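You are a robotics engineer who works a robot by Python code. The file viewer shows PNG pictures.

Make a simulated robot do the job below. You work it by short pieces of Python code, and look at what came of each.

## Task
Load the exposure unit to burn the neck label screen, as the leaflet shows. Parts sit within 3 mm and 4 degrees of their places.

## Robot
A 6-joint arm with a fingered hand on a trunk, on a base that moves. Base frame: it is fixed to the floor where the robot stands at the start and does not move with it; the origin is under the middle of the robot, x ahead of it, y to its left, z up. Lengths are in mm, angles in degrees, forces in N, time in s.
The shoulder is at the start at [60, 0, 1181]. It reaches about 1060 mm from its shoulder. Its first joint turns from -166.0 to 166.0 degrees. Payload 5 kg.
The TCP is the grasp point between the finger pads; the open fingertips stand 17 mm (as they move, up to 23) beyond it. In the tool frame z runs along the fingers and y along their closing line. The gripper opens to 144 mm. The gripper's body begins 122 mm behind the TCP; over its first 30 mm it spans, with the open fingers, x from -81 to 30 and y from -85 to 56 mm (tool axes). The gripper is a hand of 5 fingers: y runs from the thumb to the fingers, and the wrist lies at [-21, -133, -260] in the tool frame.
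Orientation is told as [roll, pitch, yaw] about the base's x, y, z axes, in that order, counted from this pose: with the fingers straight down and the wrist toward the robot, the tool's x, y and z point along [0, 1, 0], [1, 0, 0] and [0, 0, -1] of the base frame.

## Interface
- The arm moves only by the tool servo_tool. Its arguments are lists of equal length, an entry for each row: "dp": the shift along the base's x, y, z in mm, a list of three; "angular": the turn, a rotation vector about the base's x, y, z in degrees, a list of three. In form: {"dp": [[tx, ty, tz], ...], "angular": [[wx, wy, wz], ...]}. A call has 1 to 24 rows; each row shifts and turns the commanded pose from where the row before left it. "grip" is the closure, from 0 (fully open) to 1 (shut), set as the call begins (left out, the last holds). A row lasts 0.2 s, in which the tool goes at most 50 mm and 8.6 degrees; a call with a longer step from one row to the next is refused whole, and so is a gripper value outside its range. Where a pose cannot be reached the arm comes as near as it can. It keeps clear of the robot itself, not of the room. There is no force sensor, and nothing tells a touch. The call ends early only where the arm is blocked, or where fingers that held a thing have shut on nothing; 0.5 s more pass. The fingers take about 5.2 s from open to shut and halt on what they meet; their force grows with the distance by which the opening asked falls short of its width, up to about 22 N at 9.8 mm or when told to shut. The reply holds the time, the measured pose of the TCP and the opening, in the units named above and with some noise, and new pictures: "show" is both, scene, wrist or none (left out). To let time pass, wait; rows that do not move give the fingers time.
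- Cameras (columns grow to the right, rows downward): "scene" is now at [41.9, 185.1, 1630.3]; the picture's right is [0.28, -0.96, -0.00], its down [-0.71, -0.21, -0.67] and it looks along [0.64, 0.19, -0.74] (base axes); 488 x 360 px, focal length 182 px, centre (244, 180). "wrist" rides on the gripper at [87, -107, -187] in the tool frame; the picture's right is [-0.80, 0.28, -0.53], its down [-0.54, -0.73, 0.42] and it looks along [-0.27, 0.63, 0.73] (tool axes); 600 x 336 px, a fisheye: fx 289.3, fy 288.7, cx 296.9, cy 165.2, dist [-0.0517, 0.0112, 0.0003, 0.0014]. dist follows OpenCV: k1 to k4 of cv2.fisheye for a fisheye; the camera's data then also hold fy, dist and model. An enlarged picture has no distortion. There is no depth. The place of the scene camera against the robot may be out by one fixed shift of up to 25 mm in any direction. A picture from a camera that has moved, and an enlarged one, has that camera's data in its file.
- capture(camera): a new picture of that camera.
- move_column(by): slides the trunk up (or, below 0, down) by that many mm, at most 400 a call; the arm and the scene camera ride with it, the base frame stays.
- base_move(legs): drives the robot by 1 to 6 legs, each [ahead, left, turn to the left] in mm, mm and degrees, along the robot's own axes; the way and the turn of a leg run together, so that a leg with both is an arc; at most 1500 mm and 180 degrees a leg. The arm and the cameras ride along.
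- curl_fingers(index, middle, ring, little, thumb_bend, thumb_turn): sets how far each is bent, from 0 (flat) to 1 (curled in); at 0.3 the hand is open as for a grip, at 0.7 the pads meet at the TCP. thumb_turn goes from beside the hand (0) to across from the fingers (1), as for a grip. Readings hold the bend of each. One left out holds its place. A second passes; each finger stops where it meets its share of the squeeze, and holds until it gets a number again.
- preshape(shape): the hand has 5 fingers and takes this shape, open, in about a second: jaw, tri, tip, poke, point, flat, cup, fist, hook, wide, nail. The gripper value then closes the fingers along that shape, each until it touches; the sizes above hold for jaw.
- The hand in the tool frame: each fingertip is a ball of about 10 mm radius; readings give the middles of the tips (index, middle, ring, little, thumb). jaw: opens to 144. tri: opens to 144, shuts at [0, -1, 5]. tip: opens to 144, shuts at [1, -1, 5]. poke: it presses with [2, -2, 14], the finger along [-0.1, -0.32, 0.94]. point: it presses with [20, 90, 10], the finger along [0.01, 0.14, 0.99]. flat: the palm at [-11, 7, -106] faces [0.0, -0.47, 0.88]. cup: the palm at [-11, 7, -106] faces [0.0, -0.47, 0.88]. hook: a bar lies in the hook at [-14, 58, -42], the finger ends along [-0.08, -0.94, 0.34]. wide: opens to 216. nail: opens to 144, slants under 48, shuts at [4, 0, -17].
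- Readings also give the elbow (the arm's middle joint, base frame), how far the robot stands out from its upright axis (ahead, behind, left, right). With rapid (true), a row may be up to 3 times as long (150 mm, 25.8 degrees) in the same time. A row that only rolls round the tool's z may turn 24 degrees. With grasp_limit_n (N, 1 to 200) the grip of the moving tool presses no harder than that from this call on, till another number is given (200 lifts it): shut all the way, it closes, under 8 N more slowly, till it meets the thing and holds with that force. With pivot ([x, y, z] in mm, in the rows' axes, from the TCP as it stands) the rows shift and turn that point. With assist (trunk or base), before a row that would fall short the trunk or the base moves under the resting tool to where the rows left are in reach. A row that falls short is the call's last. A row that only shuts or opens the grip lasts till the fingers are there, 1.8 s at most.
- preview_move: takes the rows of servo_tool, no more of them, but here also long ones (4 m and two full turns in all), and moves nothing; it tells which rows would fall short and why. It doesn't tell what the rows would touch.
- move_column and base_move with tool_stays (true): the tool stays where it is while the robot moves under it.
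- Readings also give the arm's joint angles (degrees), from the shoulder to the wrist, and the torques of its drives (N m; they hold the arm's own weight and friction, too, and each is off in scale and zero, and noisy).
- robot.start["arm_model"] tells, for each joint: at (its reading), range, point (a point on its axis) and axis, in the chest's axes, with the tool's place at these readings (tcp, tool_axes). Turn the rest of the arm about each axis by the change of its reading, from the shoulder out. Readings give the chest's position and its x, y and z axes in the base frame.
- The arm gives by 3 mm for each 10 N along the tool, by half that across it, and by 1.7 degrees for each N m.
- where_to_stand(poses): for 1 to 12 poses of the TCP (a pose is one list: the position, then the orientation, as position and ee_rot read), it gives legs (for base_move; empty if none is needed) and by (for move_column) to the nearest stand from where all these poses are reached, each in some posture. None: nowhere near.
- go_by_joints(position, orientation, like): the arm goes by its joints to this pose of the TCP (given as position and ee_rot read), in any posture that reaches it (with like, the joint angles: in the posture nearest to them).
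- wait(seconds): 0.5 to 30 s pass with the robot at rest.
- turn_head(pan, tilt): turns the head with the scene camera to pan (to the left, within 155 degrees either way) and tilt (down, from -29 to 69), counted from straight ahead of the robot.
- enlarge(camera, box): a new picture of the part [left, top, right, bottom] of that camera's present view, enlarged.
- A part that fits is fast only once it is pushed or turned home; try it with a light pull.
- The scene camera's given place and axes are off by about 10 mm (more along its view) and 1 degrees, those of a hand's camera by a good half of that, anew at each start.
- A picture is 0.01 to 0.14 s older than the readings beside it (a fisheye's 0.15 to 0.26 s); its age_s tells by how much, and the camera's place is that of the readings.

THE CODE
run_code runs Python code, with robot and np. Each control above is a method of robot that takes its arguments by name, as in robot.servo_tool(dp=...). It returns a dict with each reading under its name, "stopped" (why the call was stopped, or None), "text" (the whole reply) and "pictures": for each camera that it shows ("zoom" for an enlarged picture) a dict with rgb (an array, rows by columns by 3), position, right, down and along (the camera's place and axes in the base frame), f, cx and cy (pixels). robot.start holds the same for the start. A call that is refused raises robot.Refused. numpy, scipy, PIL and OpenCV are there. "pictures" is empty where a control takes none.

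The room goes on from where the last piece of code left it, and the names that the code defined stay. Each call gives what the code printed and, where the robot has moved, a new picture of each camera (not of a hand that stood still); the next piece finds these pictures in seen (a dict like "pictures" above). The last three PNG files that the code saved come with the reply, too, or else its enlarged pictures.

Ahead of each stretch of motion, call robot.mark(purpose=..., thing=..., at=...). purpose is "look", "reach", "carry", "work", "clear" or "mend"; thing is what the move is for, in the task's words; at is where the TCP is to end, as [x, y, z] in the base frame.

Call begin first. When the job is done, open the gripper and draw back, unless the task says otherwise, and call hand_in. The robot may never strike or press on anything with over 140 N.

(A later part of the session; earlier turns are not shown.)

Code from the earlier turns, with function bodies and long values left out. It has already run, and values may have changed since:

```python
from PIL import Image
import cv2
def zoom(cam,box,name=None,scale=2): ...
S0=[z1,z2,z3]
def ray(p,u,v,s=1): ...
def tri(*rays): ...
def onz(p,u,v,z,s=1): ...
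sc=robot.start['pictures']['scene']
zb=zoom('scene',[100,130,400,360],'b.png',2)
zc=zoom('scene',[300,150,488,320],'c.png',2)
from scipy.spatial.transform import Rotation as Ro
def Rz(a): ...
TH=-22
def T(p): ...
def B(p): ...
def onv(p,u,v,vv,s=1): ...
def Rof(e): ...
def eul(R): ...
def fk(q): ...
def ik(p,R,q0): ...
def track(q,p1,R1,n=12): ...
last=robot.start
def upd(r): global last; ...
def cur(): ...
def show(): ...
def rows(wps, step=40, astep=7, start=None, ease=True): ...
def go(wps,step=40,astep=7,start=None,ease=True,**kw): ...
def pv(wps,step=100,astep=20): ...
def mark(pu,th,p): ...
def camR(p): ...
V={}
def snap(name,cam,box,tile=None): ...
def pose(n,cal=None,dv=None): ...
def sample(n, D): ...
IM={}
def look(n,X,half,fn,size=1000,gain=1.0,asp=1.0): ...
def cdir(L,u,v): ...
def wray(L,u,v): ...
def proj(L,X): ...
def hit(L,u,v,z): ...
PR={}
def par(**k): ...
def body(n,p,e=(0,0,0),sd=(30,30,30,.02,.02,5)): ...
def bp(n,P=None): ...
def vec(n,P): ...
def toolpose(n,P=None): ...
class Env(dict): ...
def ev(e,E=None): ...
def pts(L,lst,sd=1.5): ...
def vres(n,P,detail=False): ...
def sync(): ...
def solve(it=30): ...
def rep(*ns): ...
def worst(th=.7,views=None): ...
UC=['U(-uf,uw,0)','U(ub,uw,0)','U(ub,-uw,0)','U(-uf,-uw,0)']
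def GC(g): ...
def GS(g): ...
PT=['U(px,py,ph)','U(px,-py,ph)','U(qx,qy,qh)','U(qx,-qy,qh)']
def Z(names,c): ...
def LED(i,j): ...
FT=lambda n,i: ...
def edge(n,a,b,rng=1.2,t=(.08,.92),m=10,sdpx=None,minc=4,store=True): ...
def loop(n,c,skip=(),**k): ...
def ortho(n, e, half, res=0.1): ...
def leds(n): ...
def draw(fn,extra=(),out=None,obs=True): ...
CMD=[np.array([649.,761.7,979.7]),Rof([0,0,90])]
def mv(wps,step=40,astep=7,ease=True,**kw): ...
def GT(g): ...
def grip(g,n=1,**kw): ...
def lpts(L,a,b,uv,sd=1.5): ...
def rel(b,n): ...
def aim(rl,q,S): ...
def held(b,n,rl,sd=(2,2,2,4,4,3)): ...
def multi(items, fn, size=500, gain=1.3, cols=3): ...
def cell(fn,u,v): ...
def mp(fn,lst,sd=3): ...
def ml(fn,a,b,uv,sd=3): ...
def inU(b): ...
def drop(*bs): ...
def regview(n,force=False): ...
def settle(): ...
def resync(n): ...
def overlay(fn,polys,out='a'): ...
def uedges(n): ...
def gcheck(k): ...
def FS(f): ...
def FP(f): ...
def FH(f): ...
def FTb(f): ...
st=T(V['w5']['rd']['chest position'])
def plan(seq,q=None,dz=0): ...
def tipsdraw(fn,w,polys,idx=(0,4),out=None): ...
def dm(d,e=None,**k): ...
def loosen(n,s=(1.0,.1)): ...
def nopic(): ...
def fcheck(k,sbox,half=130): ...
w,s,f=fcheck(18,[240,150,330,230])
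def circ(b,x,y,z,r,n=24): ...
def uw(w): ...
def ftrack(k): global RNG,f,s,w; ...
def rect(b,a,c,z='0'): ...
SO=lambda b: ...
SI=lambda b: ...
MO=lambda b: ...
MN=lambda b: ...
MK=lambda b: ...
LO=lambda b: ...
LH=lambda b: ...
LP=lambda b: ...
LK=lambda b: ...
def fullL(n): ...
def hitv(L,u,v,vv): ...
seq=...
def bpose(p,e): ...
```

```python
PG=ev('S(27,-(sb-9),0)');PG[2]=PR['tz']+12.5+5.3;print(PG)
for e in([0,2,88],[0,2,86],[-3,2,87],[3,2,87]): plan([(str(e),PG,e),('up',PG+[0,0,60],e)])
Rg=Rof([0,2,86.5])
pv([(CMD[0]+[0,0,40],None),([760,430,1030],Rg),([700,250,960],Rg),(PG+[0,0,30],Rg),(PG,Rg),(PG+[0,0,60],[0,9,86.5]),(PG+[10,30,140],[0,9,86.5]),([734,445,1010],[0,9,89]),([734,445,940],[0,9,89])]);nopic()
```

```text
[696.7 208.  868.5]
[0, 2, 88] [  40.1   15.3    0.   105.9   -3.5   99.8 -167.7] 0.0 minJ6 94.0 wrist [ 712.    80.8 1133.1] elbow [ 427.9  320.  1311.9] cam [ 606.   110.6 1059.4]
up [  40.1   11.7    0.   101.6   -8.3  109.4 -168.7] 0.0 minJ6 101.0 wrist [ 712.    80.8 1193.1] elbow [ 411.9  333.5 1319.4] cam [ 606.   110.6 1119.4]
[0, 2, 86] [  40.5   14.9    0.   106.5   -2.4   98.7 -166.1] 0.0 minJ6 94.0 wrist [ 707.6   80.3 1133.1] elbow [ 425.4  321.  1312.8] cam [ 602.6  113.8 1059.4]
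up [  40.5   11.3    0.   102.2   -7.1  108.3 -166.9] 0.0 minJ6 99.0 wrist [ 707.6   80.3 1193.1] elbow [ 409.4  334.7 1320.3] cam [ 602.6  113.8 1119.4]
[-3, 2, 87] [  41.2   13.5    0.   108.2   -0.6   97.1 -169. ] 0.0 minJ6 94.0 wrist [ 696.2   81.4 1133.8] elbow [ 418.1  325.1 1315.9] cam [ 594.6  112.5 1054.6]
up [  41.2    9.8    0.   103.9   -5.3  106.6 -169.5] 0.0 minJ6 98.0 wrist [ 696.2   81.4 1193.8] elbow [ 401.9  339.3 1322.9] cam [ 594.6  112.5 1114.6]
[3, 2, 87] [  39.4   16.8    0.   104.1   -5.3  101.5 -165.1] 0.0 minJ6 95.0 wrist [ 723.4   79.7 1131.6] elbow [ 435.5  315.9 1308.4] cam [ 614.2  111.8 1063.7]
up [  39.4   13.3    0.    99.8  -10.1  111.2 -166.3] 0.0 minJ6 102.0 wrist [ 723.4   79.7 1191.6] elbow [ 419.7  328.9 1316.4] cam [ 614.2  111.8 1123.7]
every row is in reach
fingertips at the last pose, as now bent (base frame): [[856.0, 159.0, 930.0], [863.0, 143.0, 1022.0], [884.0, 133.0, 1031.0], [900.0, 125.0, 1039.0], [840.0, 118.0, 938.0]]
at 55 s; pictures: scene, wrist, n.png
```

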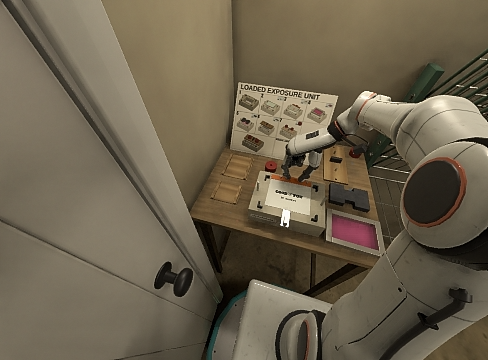

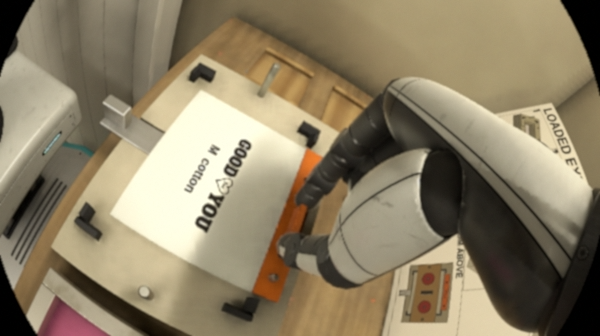

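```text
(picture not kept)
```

```python
p,R=toolpose('w13')
for n,a,b in [('IP disc',(728,513),(773,353)),('white corner',(722,541),(739,396)),('prox white',(785,440),(785,317))]:
    X,e=tri(wray(IM['w13t'],*a),wray(IM['s13t'],*b));print(n,R.T@(X-p),e)
look('s0',T(robot.start['position'])+[-20,0,60],170,'a',gain=1.4,size=800)
for off in(-21,21):
  PG=ev(f'S({off},-(sb-9),0)');PG[2]=868.5
  for e in([0,2,85],[3,2,85],[3,2,87]): plan([(str(e),PG,e),('up',PG+[10,10,60],e)])
```

```text
IP disc [ 15.4 -52.5 -31.5] [0.7, 0.7]
white corner [  8.7 -45.8 -10.4] [0.6, 0.6]
prox white [  1.9 -50.7 -28.1] [2.0, 2.0]
[0, 2, 85] [  44.4    9.3    0.   113.7   -3.3   98.2 -168.9] 0.0 minJ6 94.0 wrist [ 657.4   81.8 1133.1] elbow [ 396.2  337.3 1323.7] cam [ 553.   116.9 1059.4]
up [  42.6    5.5    0.   109.3   -7.   107.3 -167.9] 0.0 minJ6 99.0 wrist [ 667.5   91.7 1193.1] elbow [ 381.2  355.1 1329.3] cam [ 563.   126.9 1119.4]
[3, 2, 85] [  43.3   11.     0.   111.8   -5.5  100.2 -166.8] 0.0 minJ6 94.0 wrist [ 671.    80.5 1131.6] elbow [ 404.6  331.8 1320.8] cam [ 562.9  116.2 1063.7]
up [  41.6    7.3    0.   107.4   -9.3  109.4 -166.3] 0.0 minJ6 101.0 wrist [ 681.    90.4 1191.6] elbow [ 390.  349. 1327.] cam [ 572.9  126.2 1123.7]
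[3, 2, 87] [  42.9   11.4    0.   111.3   -6.6  101.1 -168.4] 0.0 minJ6 94.0 wrist [ 675.4   81.4 1131.6] elbow [ 406.8  330.8 1320.1] cam [ 566.2  113.3 1063.7]
up [  41.2    7.7    0.   106.9  -10.4  110.4 -168. ] 0.0 minJ6 102.0 wrist [ 685.4   91.3 1191.6] elbow [ 392.3  347.8 1326.3] cam [ 576.2  123.3 1123.7]
[0, 2, 85] [  41.1   14.     0.   107.7   -1.9   98.2 -165.7] 0.0 minJ6 94.0 wrist [ 699.4   80.3 1133.1] elbow [ 420.6  323.4 1314.8] cam [ 595.   115.7 1059.4]
up [  39.4   10.5    0.   103.1   -5.6  106.8 -164.6] 0.0 minJ6 99.0 wrist [ 709.5   90.3 1193.1] elbow [ 407.1  339.  1321.7] cam [ 605.   125.7 1119.4]
[3, 2, 85] [  40.2   15.7    0.   105.6   -4.3  100.4 -163.8] 0.0 minJ6 94.0 wrist [ 712.9   79.  1131.6] elbow [ 429.4  318.4 1311. ] cam [ 604.9  115.  1063.7]
up [  38.6   12.3    0.   101.    -8.   109.3 -163.2] 0.0 minJ6 101.0 wrist [ 723.    89.  1191.6] elbow [ 416.4  333.6 1318.3] cam [ 614.9  125.  1123.7]
[3, 2, 87] [  39.8   16.1    0.   105.    -5.4  101.4 -165.5] 0.0 minJ6 95.0 wrist [ 717.4   79.9 1131.6] elbow [ 431.8  317.6 1310. ] cam [ 608.2  112.  1063.7]
up [  38.2   12.8    0.   100.5   -9.2  110.4 -165. ] 0.0 minJ6 102.0 wrist [ 727.4   89.9 1191.6] elbow [ 419.   332.5 1317.4] cam [ 618.2  122.  1123.7]
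at 55 s; pictures: a.png
```

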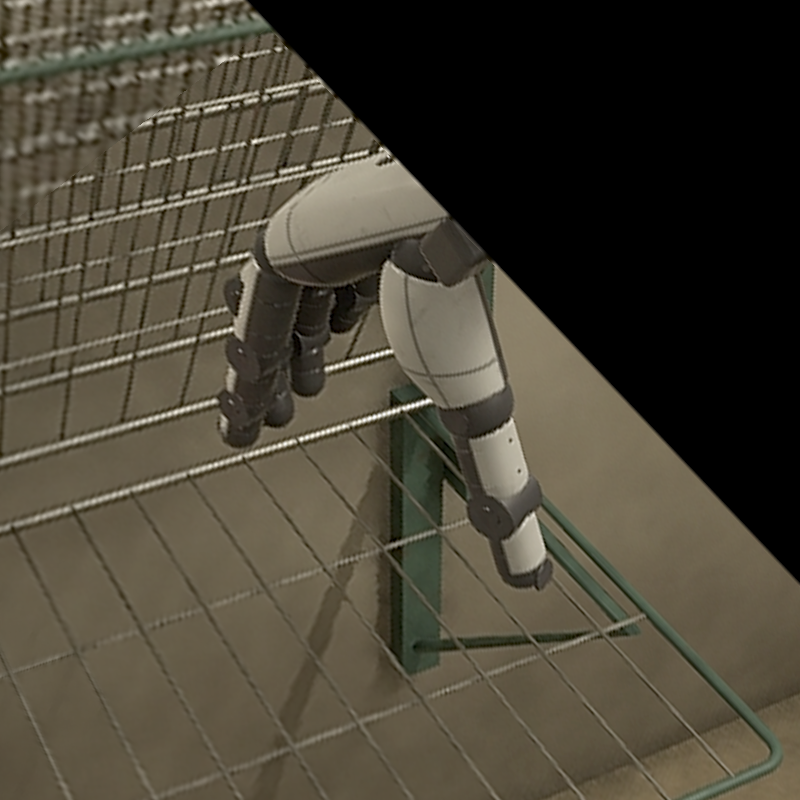

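```python
mark('clear','film',[775,480,1015])
grip(0.70)
Rg=Rof([3,2,88.3]);PG=ev('S(22,-(sb-8.7),0)');PG[2]=PR['tz']+12.8+5.3;PG[1]+=.8
mv([(CMD[0]+[0,0,35],None),([775,480,1015],Rg)],step=25)
mark('reach','screen',PG)
r=upd(robot.preshape(shape='tri'))
mv([([735,350,1015],None),([700,230,950],None),(PG+[0,0,25],None)],step=36,grip=0.74);settle();print(last['fingertips'])
snap('w22','wrist',[130,60,350,336]);snap('s23','scene',[240,160,400,265]);regview('w22');regview('s23');loosen('w22')
look('w22',[670,255,875],125,'wt',gain=1.2);look('s23',[685,250,875],130,'st',gain=1.2)
for fn in('wt','st'): tipsdraw(fn,'w22',[SO('S'),SI('S')],idx=(0,1,4))
print([ev(FT('w22',i)) for i in(0,1,4)])
```

```text
T pos [787.3 518.  941.8] rot [ 6.6  0.3 90. ] w 44.9 q [2.2, 12.8, 0.0, 99.3, 9.0, 94.1, -129.1] tq [1.44, -29.2, 0.06, -15.98, 2.11, 1.54, -0.03]
  tips [[-0.1, 32.1, 5.8], [-11.7, -5.6, -67.1], [-34.7, -10.2, -79.3], [-50.7, -10.7, -87.7], [-0.2, -32.1, 3.7]] [0.57, 0.93, 0.95, 0.96, 0.57, 1.0]
T pos [ 774.8  480.3 1013.9] rot [ 2.7  1.9 88.4] w 43.5 q [6.0, 5.1, 0.0, 97.5, 3.5, 101.5, -130.5] tq [0.55, -27.14, 0.02, -17.94, 2.69, 1.94, 0.13]
  cmd [ 775.  480. 1015.] [ 3.   2.  88.3] tips [[-0.1, 32.1, 5.8], [-11.7, -5.6, -67.1], [-34.7, -10.2, -79.3], [-50.7, -10.7, -87.7], [-0.2, -32.1, 3.7]]
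T pos [690.1 210.3 893.4] rot [ 2.8  2.  88.4] w 38.3 q [39.0, 14.4, 0.0, 103.4, -7.9, 105.8, -166.7] tq [0.57, -30.32, -0.03, -15.29, 1.95, 2.69, 0.04]
  cmd [691.7 208.6 893.8] [ 3.   2.  88.3] tips [[11.9, 27.3, 5.7], [-11.9, 28.7, 5.9], [-35.9, -9.6, -77.8], [-52.0, -12.5, -88.3], [-0.3, -28.8, 3.6]]
T pos [690.1 210.2 893.5] rot [ 2.8  2.  88.3] w 38.3 q [39.0, 14.4, 0.0, 103.4, -7.9, 105.8, -166.7] tq [0.98, -30.44, -0.11, -15.73, 1.95, 2.61, 0.1]
[[11.9, 27.3, 5.7], [-11.9, 28.7, 5.9], [-35.9, -9.6, -77.8], [-52.0, -12.5, -88.3], [-0.3, -28.8, 3.6]]
w22 9 pos [ 610.6  112.2 1088.7] sd [0. 0. 0.]
s23 6 pos [ 308.1  588.6 1430.1] sd [0. 0. 0.]
[array([679.1, 237.4, 887.3]), array([702.8, 238.1, 885.8]), array([689.7, 181.1, 890.8])]
at 63 s; pictures: scene, wrist, wt.png, st.png
```

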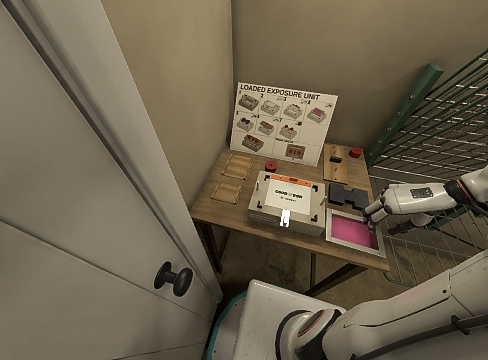

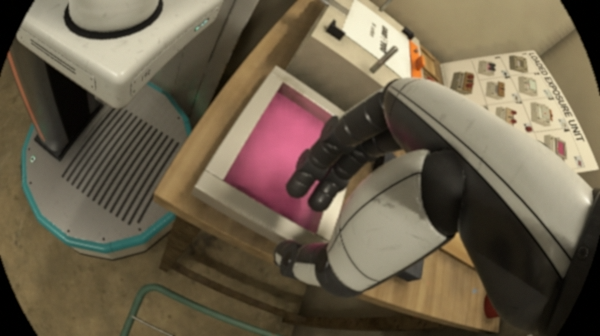

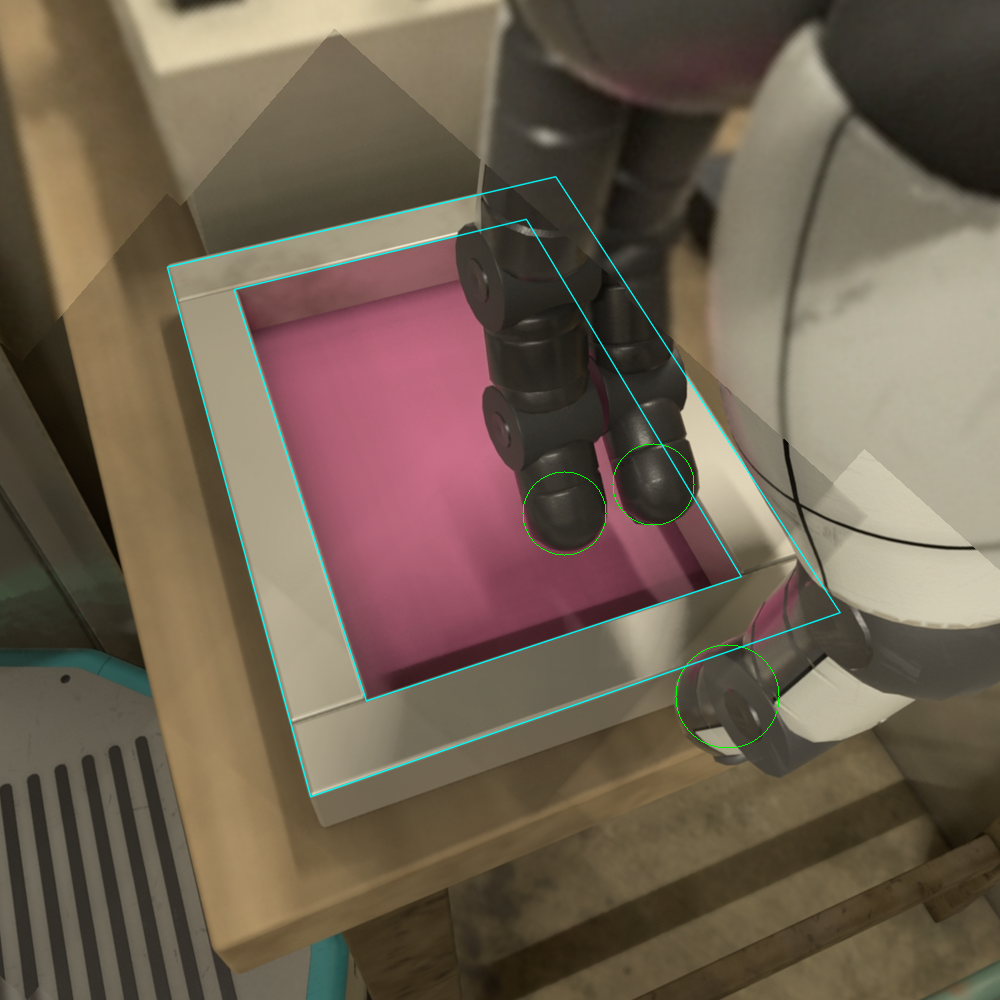

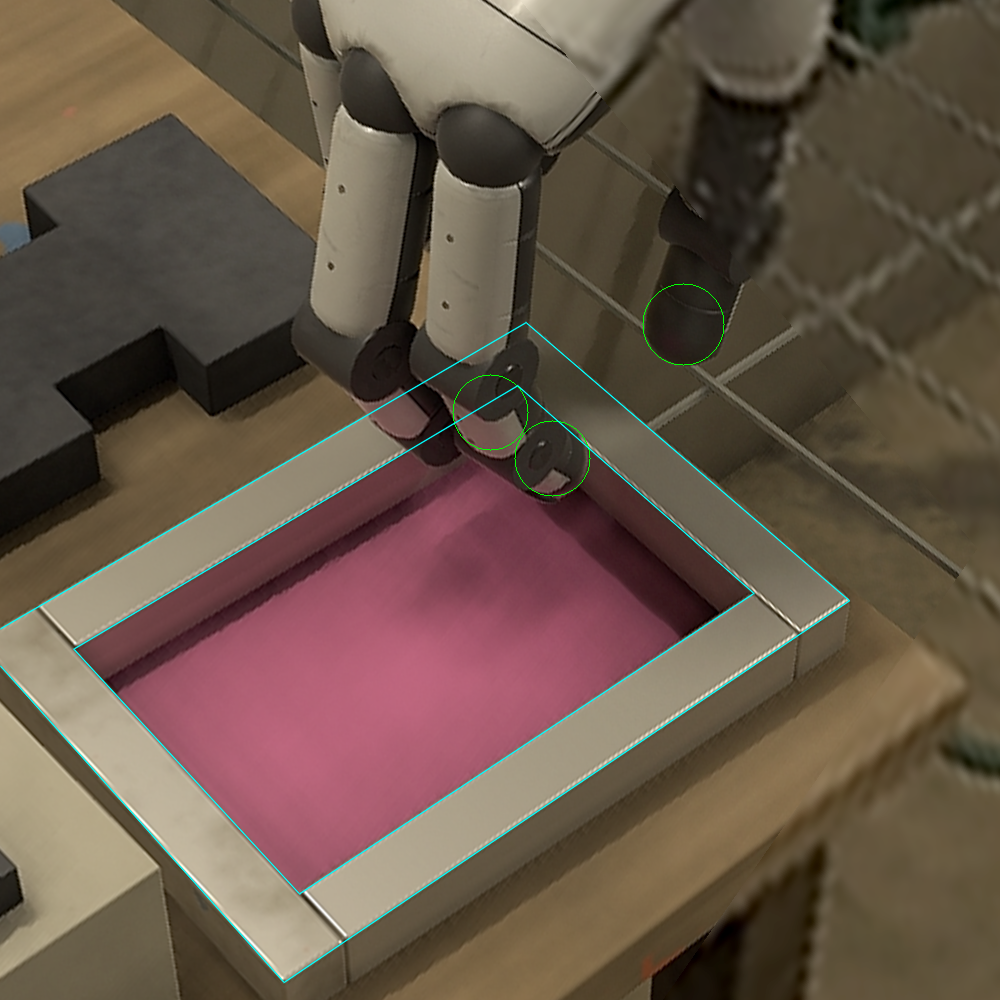

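```python
def sedges(w,s,b,rng=1.2):
    o,i=SO(b),SI(b)
    a=[edge(w,o[0],o[1],t=(.05,.65),rng=rng),edge(w,i[3],i[0],rng=rng),edge(w,i[2],i[3],t=(.3,.95),rng=rng),edge(w,f'{b}(-sa,-sb,-sh)',f'{b}(sa,-sb,-sh)',t=(.03,.45),rng=rng)]
    if s: a+=[edge(s,o[1],o[2],t=(.1,.55),rng=rng),edge(s,i[3],i[0],rng=rng),edge(s,i[0],i[1],rng=rng),edge(s,o[2],o[3],t=(.6,.9),rng=rng)]
    return a
par(sh=(18.5,1),sm=(17,2))
pts('wt',Z(SO('S'),[(167,266),None,None,(310,794)])+Z(SI('S'),[(235,288),None,(742,571),(366,699)])+[('S(-sa,-sb,-sh)',325,827),('S(-(sa-sr),sb-sr,-sm)',252,331,4)])
lpts('wt','S(-sa,sb-sr,-sm)','S(sa,sb-sr,-sm)',[(260,329),(350,306),(450,282)])
print(sedges('w22','s23','S'),uedges('s23'));solve(10);rep('U','S','sa','sb','sr','sh','sm','tz');worst(.7,views=['w22','s23'])
q,S=bp('S');print([S.T@(ev(FT('w22',i))-q) for i in(0,1,4)])
for e in([3,-3,88.3],[3,-3,87],[3,-2,87.5]): plan([(str(e),PG,e),('up',PG+[5,0,35],e),('up2',PG+[20,15,130],[5,-9,87.5])])
nopic()
```

```text
[10, 10, 10, 10, 10, 10, 10, 10] (10, 10, 10, 10)
cost 471.6 n 2694 8

U [706.95, 526.19, 919.97, 0.01, -0.0, 0.53] sd [0.52, 0.5, 0.74, 0.02, 0.02, 0.09] 
S [671.85, 289.53, 869.44, -0.0, -0.0, -1.75] sd [0.73, 0.59, 0.94, 0.02, 0.02, 0.1] sa=64.6±0.1 sb=89.5±0.1 sr=17.2±0.1 sh=20.2±0.3 sm=18.8±0.4 tz=850.9±0.9 
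w22 [('S(sa-sr,-(sb-sr),0)', 1.0), ('S(-(sa-sr),sb-sr,-sm)', 1.8)]
s23 []
[array([  8.7, -51.7,  17.1]), array([ 32.5, -50.3,  15.6]), array([  21.1, -107.7,   20.6])]
[3, -3, 88.3] [  41.4   19.3    0.   102.4   -6.1  107.3 -171.1] 0.0 minJ6 106.0 wrist [ 720.4   58.6 1120.1] elbow [ 442.9  302.9 1302.1] cam [ 610.9   94.  1054.5]
up [  41.    17.5    0.    99.5   -8.8  112.9 -171.5] 0.0 minJ6 108.0 wrist [ 725.4   58.6 1155.1] elbow [ 436.2  310.  1306.5] cam [ 615.9   94.  1089.5]
up2 [  40.5   17.7    0.    88.1  -17.6  135.8 -177. ] 0.0 minJ6 115.0 wrist [ 746.2   47.4 1232. ] elbow [ 437.7  310.5 1306.1] cam [ 635.2   90.7 1173.8]
[3, -3, 87] [  41.7   19.     0.   102.8   -5.3  106.6 -170.1] 0.0 minJ6 106.0 wrist [ 717.1   58.  1120.1] elbow [ 441.1  303.5 1302.9] cam [ 608.3   95.9 1054.5]
up [  41.3   17.2    0.    99.9   -7.9  112.2 -170.3] 0.0 minJ6 107.0 wrist [ 722.1   57.9 1155.1] elbow [ 434.3  310.7 1307.3] cam [ 613.3   95.9 1089.5]
up2 [  40.5   17.7    0.    88.1  -17.6  135.8 -177. ] 0.0 minJ6 114.0 wrist [ 746.2   47.4 1232. ] elbow [ 437.7  310.5 1306.1] cam [ 635.2   90.7 1173.8]
[3, -2, 87.5] [  41.2   18.5    0.   103.1   -5.6  105.8 -169.5] 0.0 minJ6 106.0 wrist [ 718.6   62.6 1122.6] elbow [ 440.   306.1 1304.1] cam [ 609.5   98.4 1056.5]
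up [  40.8   16.8    0.   100.1   -8.2  111.4 -169.8] 0.0 minJ6 106.0 wrist [ 723.6   62.6 1157.6] elbow [ 433.2  313.2 1308.4] cam [ 614.5   98.4 1091.5]
up2 [  40.5   17.7    0.    88.1  -17.6  135.8 -177. ] 0.0 minJ6 113.0 wrist [ 746.2   47.4 1232. ] elbow [ 437.7  310.5 1306.1] cam [ 635.2   90.7 1173.8]
at 63 s; pictures: n.png
```

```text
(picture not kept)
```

```python
resync('w22');print(CMD[0],eul(CMD[1]))
PG=ev('S(21.7,-(sb-8.6)+.8,-7.3+5.6)');Rg=Rof([2.8,-1.5,87.7]);print(PG);mark('reach','screen',PG)
mv([(PG+[0,0,12],Rg),(PG,Rg)],step=7,astep=2);r=grip(1.0);print(r['text'].split('joints allow')[-1][:60])
snap('w24','wrist',[130,60,350,336]);regview('w24');rl=rel('S','w24');print([S.T@(ev(FT('w24',i))-q) for i in(0,1,4)])
look('w24',[670,245,865],100,'wt',gain=1.2,size=800);tipsdraw('wt','w24',[SO('S'),SI('S')],idx=(0,1,4))
```

```text
[690.4 210.1 892.6] [ 3.   2.1 88.4]
[691.1 208.8 867.7]
T pos [691.7 209.9 868.5] rot [ 2.7 -1.5 87.7] w 38.6 q [40.8, 18.1, 0.0, 103.4, -5.3, 105.2, -169.2] tq [1.39, -29.02, 0.3, -13.98, 1.53, 1.87, 0.0]
  cmd [691.1 208.8 867.7] [ 2.8 -1.5 87.7] tips [[11.9, 27.3, 5.7], [-11.5, 29.0, 4.1], [-35.9, -9.6, -77.8], [-52.0, -12.5, -88.3], [-0.3, -28.8, 3.6]]
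T pos [691.6 209.7 868.3] rot [ 2.6 -1.7 87.7] w 12.4 q [40.8, 18.1, 0.0, 103.5, -5.3, 105.2, -169.4] tq [0.64, -30.05, -0.13, -14.13, 1.35, 2.17, 0.14]
  tips [[13.7, 14.3, 4.9], [-13.1, 15.2, 5.6], [-34.7, -10.2, -85.8], [-51.1, -9.6, -94.2], [-0.5, -18.5, 4.4]] [0.67, 0.68, 0.98, 1.0, 0.66, 1.0]
 a turn about the tool's z of: [100.0, 0.0]
trunk travel lef
w24 9 pos [ 609.1   99.5 1056.2] sd [0. 0. 0.]
[array([  8.7, -65.2,  -5.1]), array([ 35.5, -64.5,  -7. ]), array([ 22.6, -98.1,  -6.2])]
at 67 s; pictures: scene, wrist, wt.png
```

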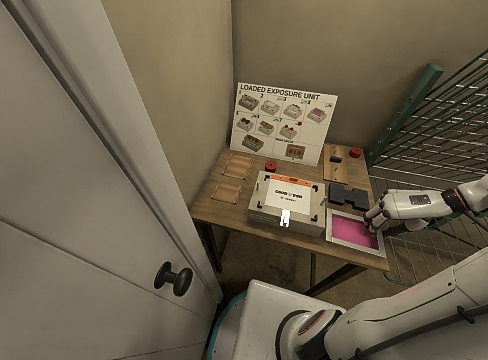

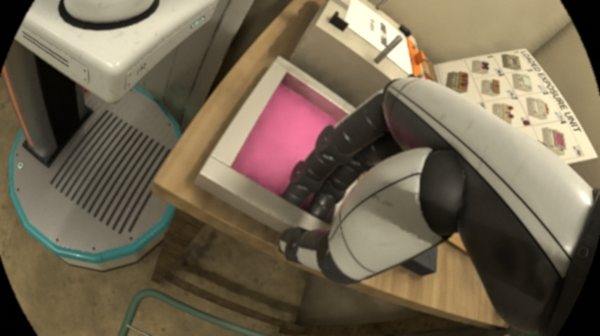

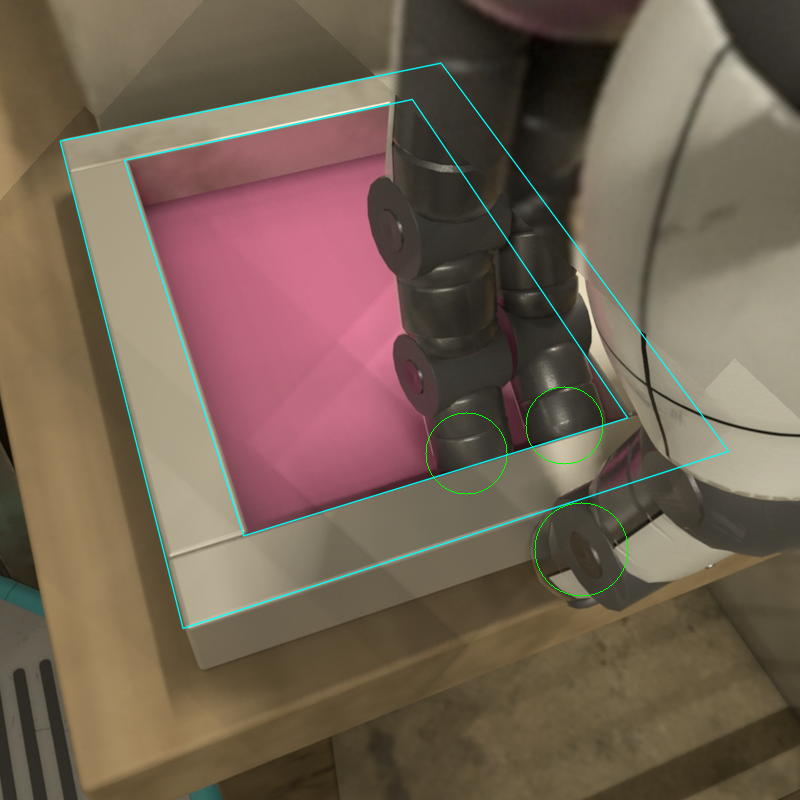

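```python
mark('carry','screen',[729,446,940])
dm([0,0,35],step=7);settle()
def scheck(k,sbox,half=125,sd=(4,4,15,12,8,5)):
    global w,s,b
    w,s,b=f'w{k}',f's{k}',f'S{k}'
    snap(w,'wrist',[130,30,370,300]);snap(s,'scene',sbox);regview(s);held(b,w,rl,sd);loosen(w)
    look(w,ev(b+'(0,-25,-10)'),half,'wt',gain=1.2);look(s,ev(b+'(0,0,-10)'),half+15,'st',gain=1.2)
scheck(25,[300,170,400,265])
```

```text
T pos [692.5 208.6 902.8] rot [ 2.8 -1.4 87.7] w 13.1 q [40.8, 15.9, 0.0, 101.1, -8.1, 110.6, -169.8] tq [1.18, -31.84, -0.22, -15.79, 2.24, 3.25, 0.09]
  cmd [691.1 208.8 902.7] [ 2.8 -1.5 87.7] tips [[12.4, 15.7, 4.9], [-12.2, 16.4, 6.2], [-35.7, -6.6, -92.7], [-52.9, -7.0, -99.8], [0.2, -17.4, 3.4]]
T pos [692.6 208.4 902.5] rot [ 2.9 -1.4 87.7] w 13.1 q [40.8, 16.0, 0.0, 101.0, -8.1, 110.7, -169.8] tq [0.78, -32.64, -0.44, -15.48, 2.25, 3.29, 0.05]
w25 9 pos [ 610.4   99.1 1091. ] sd [0. 0. 0.]
s25 4 pos [ 308.2  588.5 1430.1] sd [0. 0. 0.]
at 69 s; pictures: scene, wrist, wt.png, st.png
```

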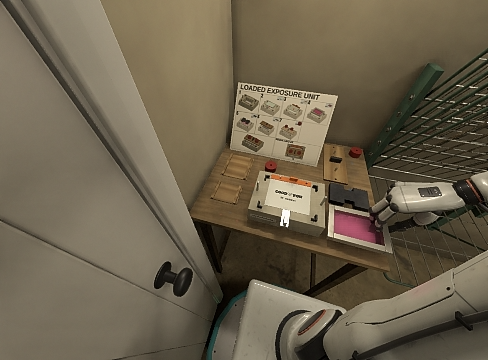

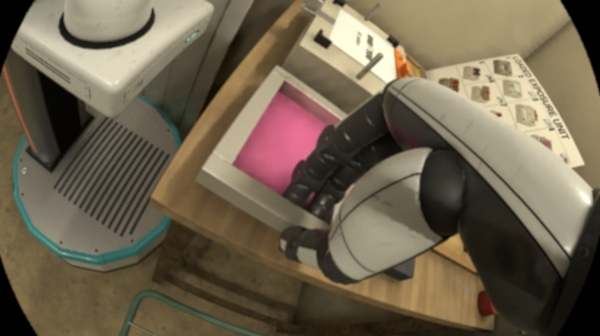

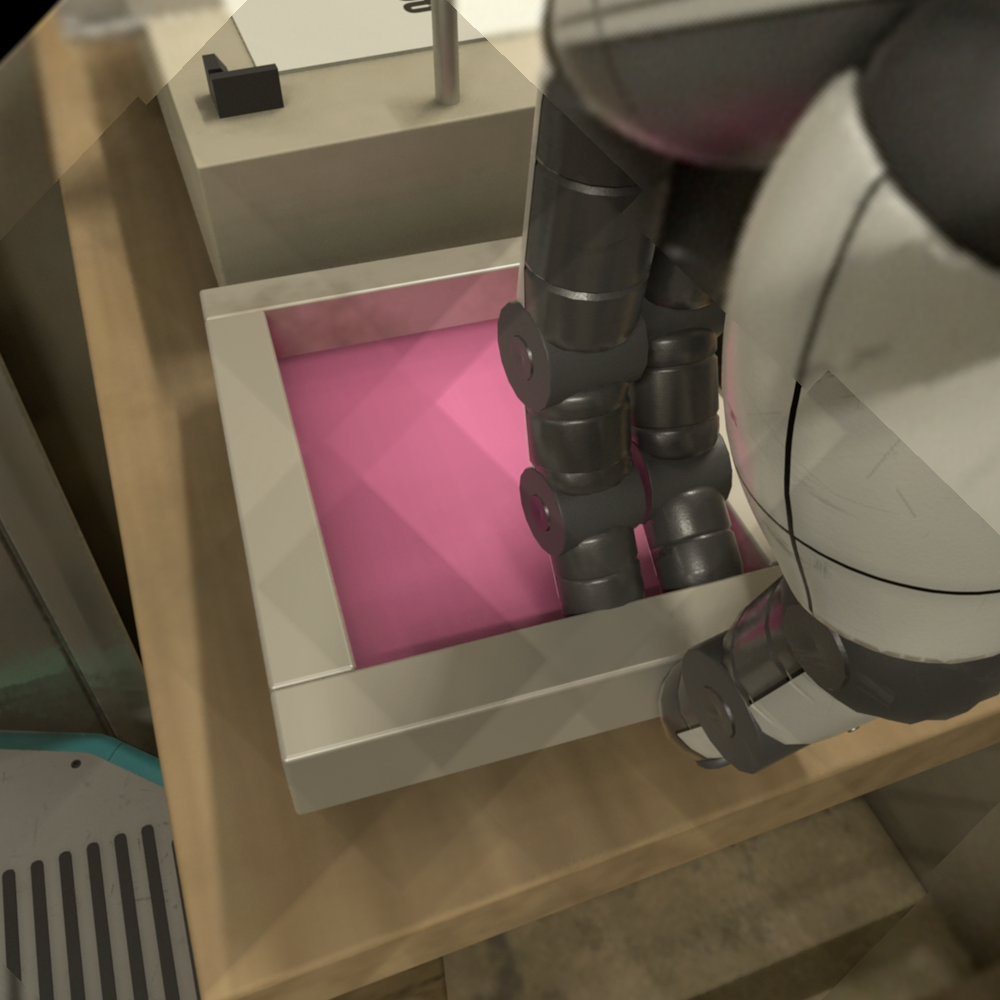

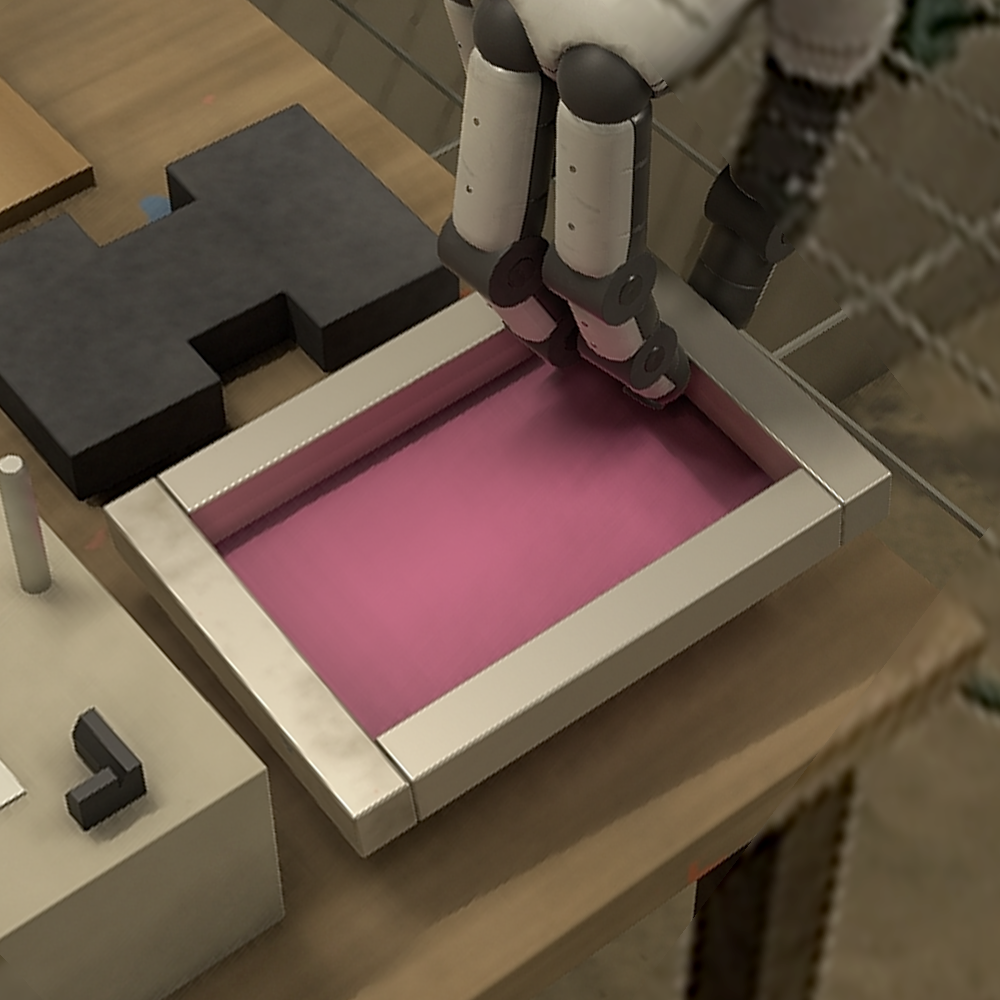

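```python
pts('wt',Z(SO(b),[(200,291),None,None,(285,761)])+Z(SI(b),[(265,310),None,None,(356,668)])+[(b+'(-sa,-sb,-sh)',299,814),(UC[3],198,168)])
pts('st',Z(SO(b),[(355,820),(104,507),None,(891,473)])+Z(SI(b),[(375,738),(187,514),None,(803,467)])+[(b+'(-sa,sb,-sh)',364,857)])
solve(15);print(sedges(w,s,b));solve(8);rep(b);worst(.7,views=[w,s]);print([ev(e) for e in rect(b,'sa','sb','-sh')])
rl=rel(b,w);q,S=bp('U');SG=ev('U(0,0,21.5)');p,R=aim(rl,SG,S);print(p,eul(R));resync(w)
plan([('up',[700,208,1010],[3,-3,85]),('up2',[705,230,1040],[3.5,-5,86]),('over',[p[0],p[1],1030],R),('put',p,R)]);nopic()
```

```text
cost 482.3 n 2733 11
[10, 10, 10, 10, 10, 10, 10, 9]
cost 506.3 n 2812 7

S25 [674.71, 289.65, 897.27, -5.16, 0.51, -3.02] sd [0.64, 0.58, 0.83, 0.13, 0.14, 0.11] 
w25 []
s25 []
[array([614.5, 380.4, 870.2]), array([743.6, 373.6, 869.1]), array([734.4, 195.4, 885.2]), array([605.2, 202.2, 886.3])]
[729.4 445.2 939.8] [ 2.3 -6.6 91.3]
up [  41.6   12.8    0.    90.5  -16.3  129.6 -172.1] 0.0 minJ6 112.0 wrist [ 720.1   56.4 1261.3] elbow [ 414.6  327.3 1317.4] cam [ 612.7   98.2 1195.7]
up2 [  39.8   12.     0.    88.   -18.6  136.3 -173.6] 0.0 minJ6 130.0 wrist [ 729.4   70.  1285.7] elbow [ 413.7  332.8 1318.8] cam [ 620.9  112.1 1222.2]
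over [  15.8    1.1    0.   103.     3.5  113.3 -147.6] 0.0 minJ6 113.0 wrist [ 763.9  281.2 1272.1] elbow [ 371.7  392.  1333.9] cam [ 652.4  315.3 1207.1]
put [  15.8    4.8    0.   111.7   10.1  100.1 -149.4] 0.0 minJ6 100.0 wrist [ 763.9  281.2 1181.9] elbow [ 393.8  385.7 1330.2] cam [ 652.4  315.3 1116.9]
at 69 s; pictures: n.png
```

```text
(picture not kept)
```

```python
WP=[([694,206,960],[2.8,-1.5,85]),([698,212,1020],[2.8,-1.5,83.5]),([705,250,1040],[2.8,-3,85]),([p[0],p[1]-20,1030],R),([p[0]+1,p[1],1005],R),(p+[1,0,22],R)]
plan([('',a,c) for a,c in WP])
mv(WP,step=22);settle();drop('S25');scheck(26,[240,150,345,245],half=140)
```

```text
[  41.6   12.9    0.    96.8  -11.5  118.9 -169.2] 0.0 minJ6 111.0 wrist [ 713.8   61.1 1215.2] elbow [ 415.3  326.5 1317. ] cam [ 606.5  101.2 1148.5]
 [  41.2   10.6    0.    91.3  -15.7  128.3 -169.2] 0.0 minJ6 120.0 wrist [ 714.1   66.6 1275.2] elbow [ 405.7  336.1 1321.4] cam [ 607.8  109.5 1208.5]
 [  37.6    8.4    0.    91.8  -14.8  130.4 -167.7] 0.0 minJ6 128.0 wrist [ 724.4   98.5 1291.4] elbow [ 399.1  349.3 1325.2] cam [ 617.1  140.3 1225.5]
 [  18.2    2.     0.   102.     1.5  115.6 -150.5] 0.0 minJ6 116.0 wrist [ 763.8  261.2 1272.1] elbow [ 376.5  388.4 1333.1] cam [ 652.4  295.3 1207.1]
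 [  15.7    2.     0.   105.5    5.3  109.5 -147.9] 0.0 minJ6 110.0 wrist [ 764.9  281.2 1247.1] elbow [ 376.9  390.5 1333.2] cam [ 653.4  315.3 1182.1]
 [  15.7    3.8    0.   109.7    8.5  103.2 -148.7] 0.0 minJ6 103.0 wrist [ 764.9  281.2 1203.9] elbow [ 387.6  387.5 1331.4] cam [ 653.4  315.3 1138.9]
T pos [729.9 446.5 961.8] rot [ 2.5 -6.6 91. ] w 12.2 q [15.4, 3.7, 0.0, 109.6, 8.7, 103.2, -148.0] tq [1.79, -26.66, -0.16, -17.31, 3.43, 3.17, 0.13]
  cmd [730.4 445.2 961.8] [ 2.3 -6.6 91.3] tips [[12.5, 16.2, 5.7], [-13.3, 16.3, 5.8], [-35.6, -5.9, -92.5], [-53.1, -7.6, -101.0], [1.0, -16.5, 3.3]]
T pos [730.  446.5 962. ] rot [ 2.5 -6.6 91. ] w 12.1 q [15.4, 3.6, 0.0, 109.6, 8.7, 103.1, -148.0] tq [0.72, -26.34, -0.32, -17.25, 3.38, 3.29, 0.13]
w26 9 pos [ 653.2  317.9 1140.6] sd [0. 0. 0.]
s26 4 pos [ 308.2  589.5 1430. ] sd [0. 0. 0.]
at 74 s; pictures: scene, wrist, wt.png, st.png
```

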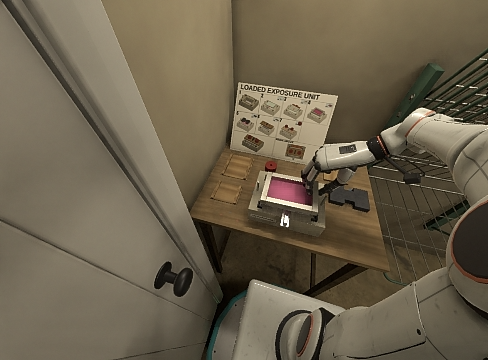

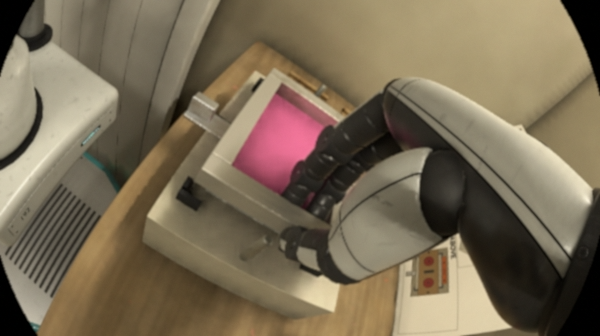

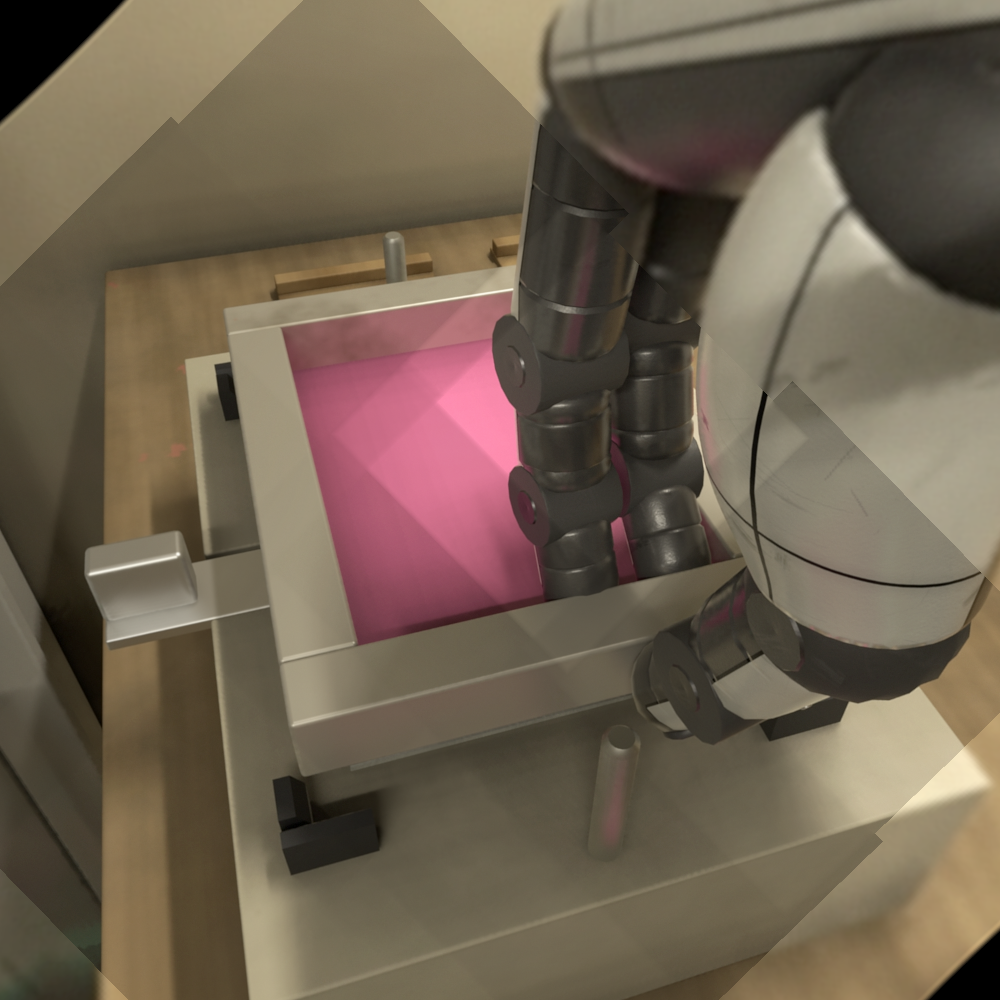

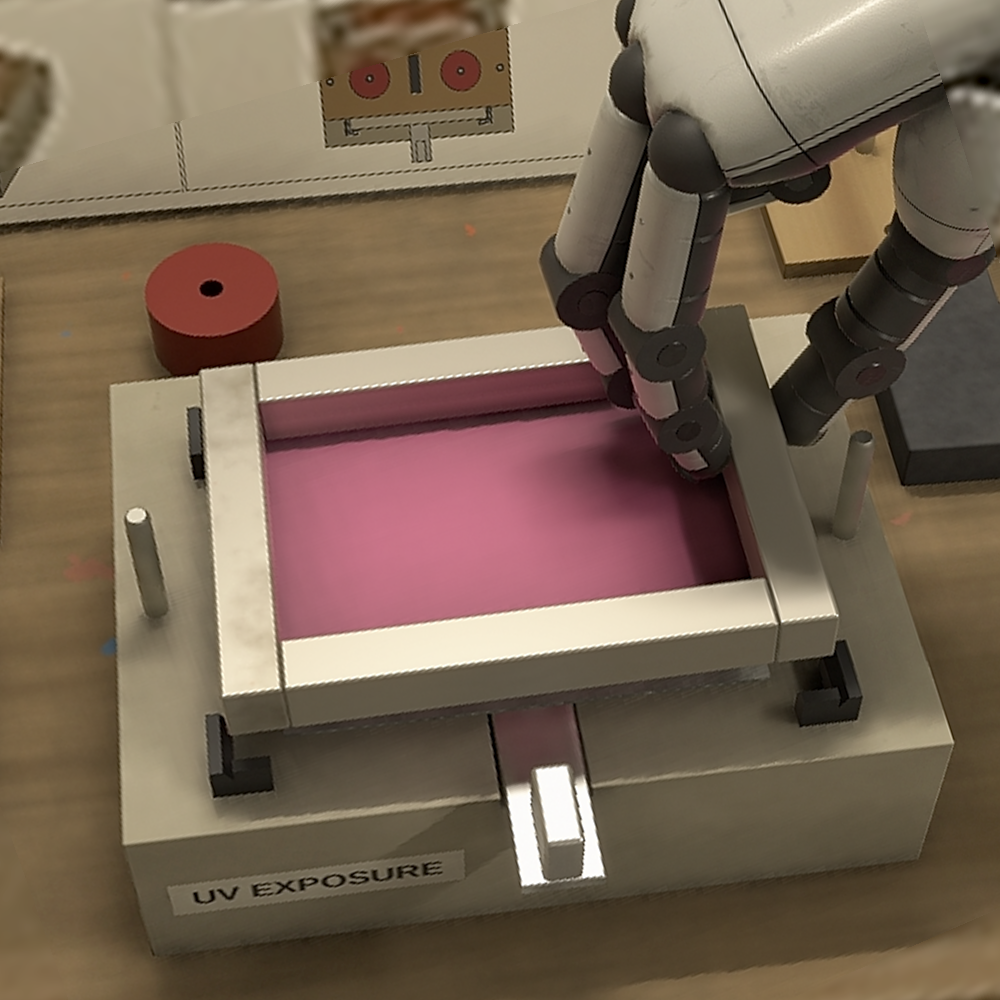

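```python
pts('wt',Z(SO(b),[(224,309),None,None,(293,725)])+Z(SI(b),[(281,325),None,None,(356,643)])+[(b+'(-sa,-sb,-sh)',305,776),(UC[0],185,359),(PT[1],621,738),(PT[0],393,235)])
pts('st',Z(SO(b),[(220,697),(198,369),(746,305),(839,615)])+Z(SI(b),[(280,642),(258,402),None,(767,579)])+[(b+'(-sa,sb,-sh)',228,735),(PT[0],137,515),(PT[1],861,437)])
def sedges2(w,s,b,rng=1.2):
    o,i=SO(b),SI(b)
    return sedges(w,s,b,rng)+[edge(s,o[0],o[1],rng=rng),edge(s,o[3],o[0],rng=rng),edge(w,UC[3],UC[0],t=(.02,.35),rng=rng),edge(w,UC[3],UC[0],t=(.6,.98),rng=rng),edge(w,UC[2],UC[3],t=(.2,.95),rng=rng),edge(s,UC[0],UC[1]),edge(s,UC[3],UC[0],t=(.6,.98)),edge(s,UC[0],UC[3],t=(.6,.98))]
solve(10);print(sedges2(w,s,b));solve(8);worst(.7,views=[w,s]);print(inU(b));nopic()
```

```text
cost 494.4 n 2751 10
[10, 10, 10, 9, 10, 10, 10, 10, 10, 10, 10, 10, 10, 10, 10, 10]
cost 561.6 n 2900 8
w26 [('S26(-sa,-sb,-sh)', 1.2)]
s26 [('S26(sa,-(sb),0)', 1.3), ('S26(-(sa-sr),sb-sr,0)', 1.0), ('S26(sa-sr,sb-sr,0)', 0.8), ('S26(-(sa-sr),-(sb-sr),0)', 0.8), ('S26(-sa,sb,-sh)', 1.4)]
(array([ 0.3,  1.3, 41.9]), array([-1.8,  0.2, -0. ]))
at 74 s; pictures: n.png
```

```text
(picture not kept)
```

```python
rl=rel(b,w);q,S=bp('U');S1=S@Ro.from_euler('x',-.5,degrees=True).as_matrix();p,R=aim(rl,ev('U(0.2,0,21.3)'),S1);resync(w);print(CMD[0],p)
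mv([(p+[0,0,12],R),(p,R)],step=4,astep=1);settle()
def strack(k):
    global w,s,b
    old=b;w,s,b=f'w{k}',f's{k}',f'S{k}'
    snap(w,'wrist',[130,30,370,300]);snap(s,'scene',[240,150,345,245]);regview(s);held(b,w,rl,(3,3,3,5,5,4));loosen(w);drop(old)
    for rng in(2,1): sedges2(w,s,b,rng);solve(8)
    worst(.6,views=[w,s]);print(inU(b))
    multi([(w,'U(-62,-88,10)',25),(s,'U(-62,88,10)',25),(s,'U(62,88,10)',25),(s,'U(-62,-88,10)',25),(s,'U(62,-88,10)',25),(w,'U(10,-100,20)',35)],'m',size=400,gain=1.4)
strack(27)
```

```text
[729.8 447.4 961.7] [729.8 446.1 939.4]
T pos [732.2 444.8 940.8] rot [ 2.  -7.8 91.5] w 11.5 q [16.2, 5.5, 0.0, 111.3, 10.7, 101.0, -150.7] tq [0.92, -26.43, -0.29, -17.32, 3.77, 2.81, -0.06]
  cmd [729.8 446.1 939.4] [ 2.3 -7.9 91. ] tips [[12.5, 16.2, 5.7], [-13.3, 16.3, 5.8], [-35.6, -5.9, -92.5], [-53.1, -7.6, -101.0], [1.2, -18.3, 3.7]]
T pos [732.2 444.8 940.8] rot [ 2.  -7.8 91.5] w 11.5 q [16.2, 5.5, 0.0, 111.3, 10.7, 101.0, -150.7] tq [1.06, -26.51, -0.4, -17.69, 3.7, 2.86, 0.0]
w27 9 pos [ 653.9  311.4 1113.8] sd [0. 0. 0.]
s27 4 pos [ 307.9  589.4 1430. ] sd [0. 0. 0.]
cost 510.0 n 2912 8
cost 509.6 n 2912 4
w27 []
s27 []
(array([ 1. , -0.1, 21.7]), array([-0.2,  0. ,  0.1]))
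at 76 s; pictures: scene, wrist, m.png
```

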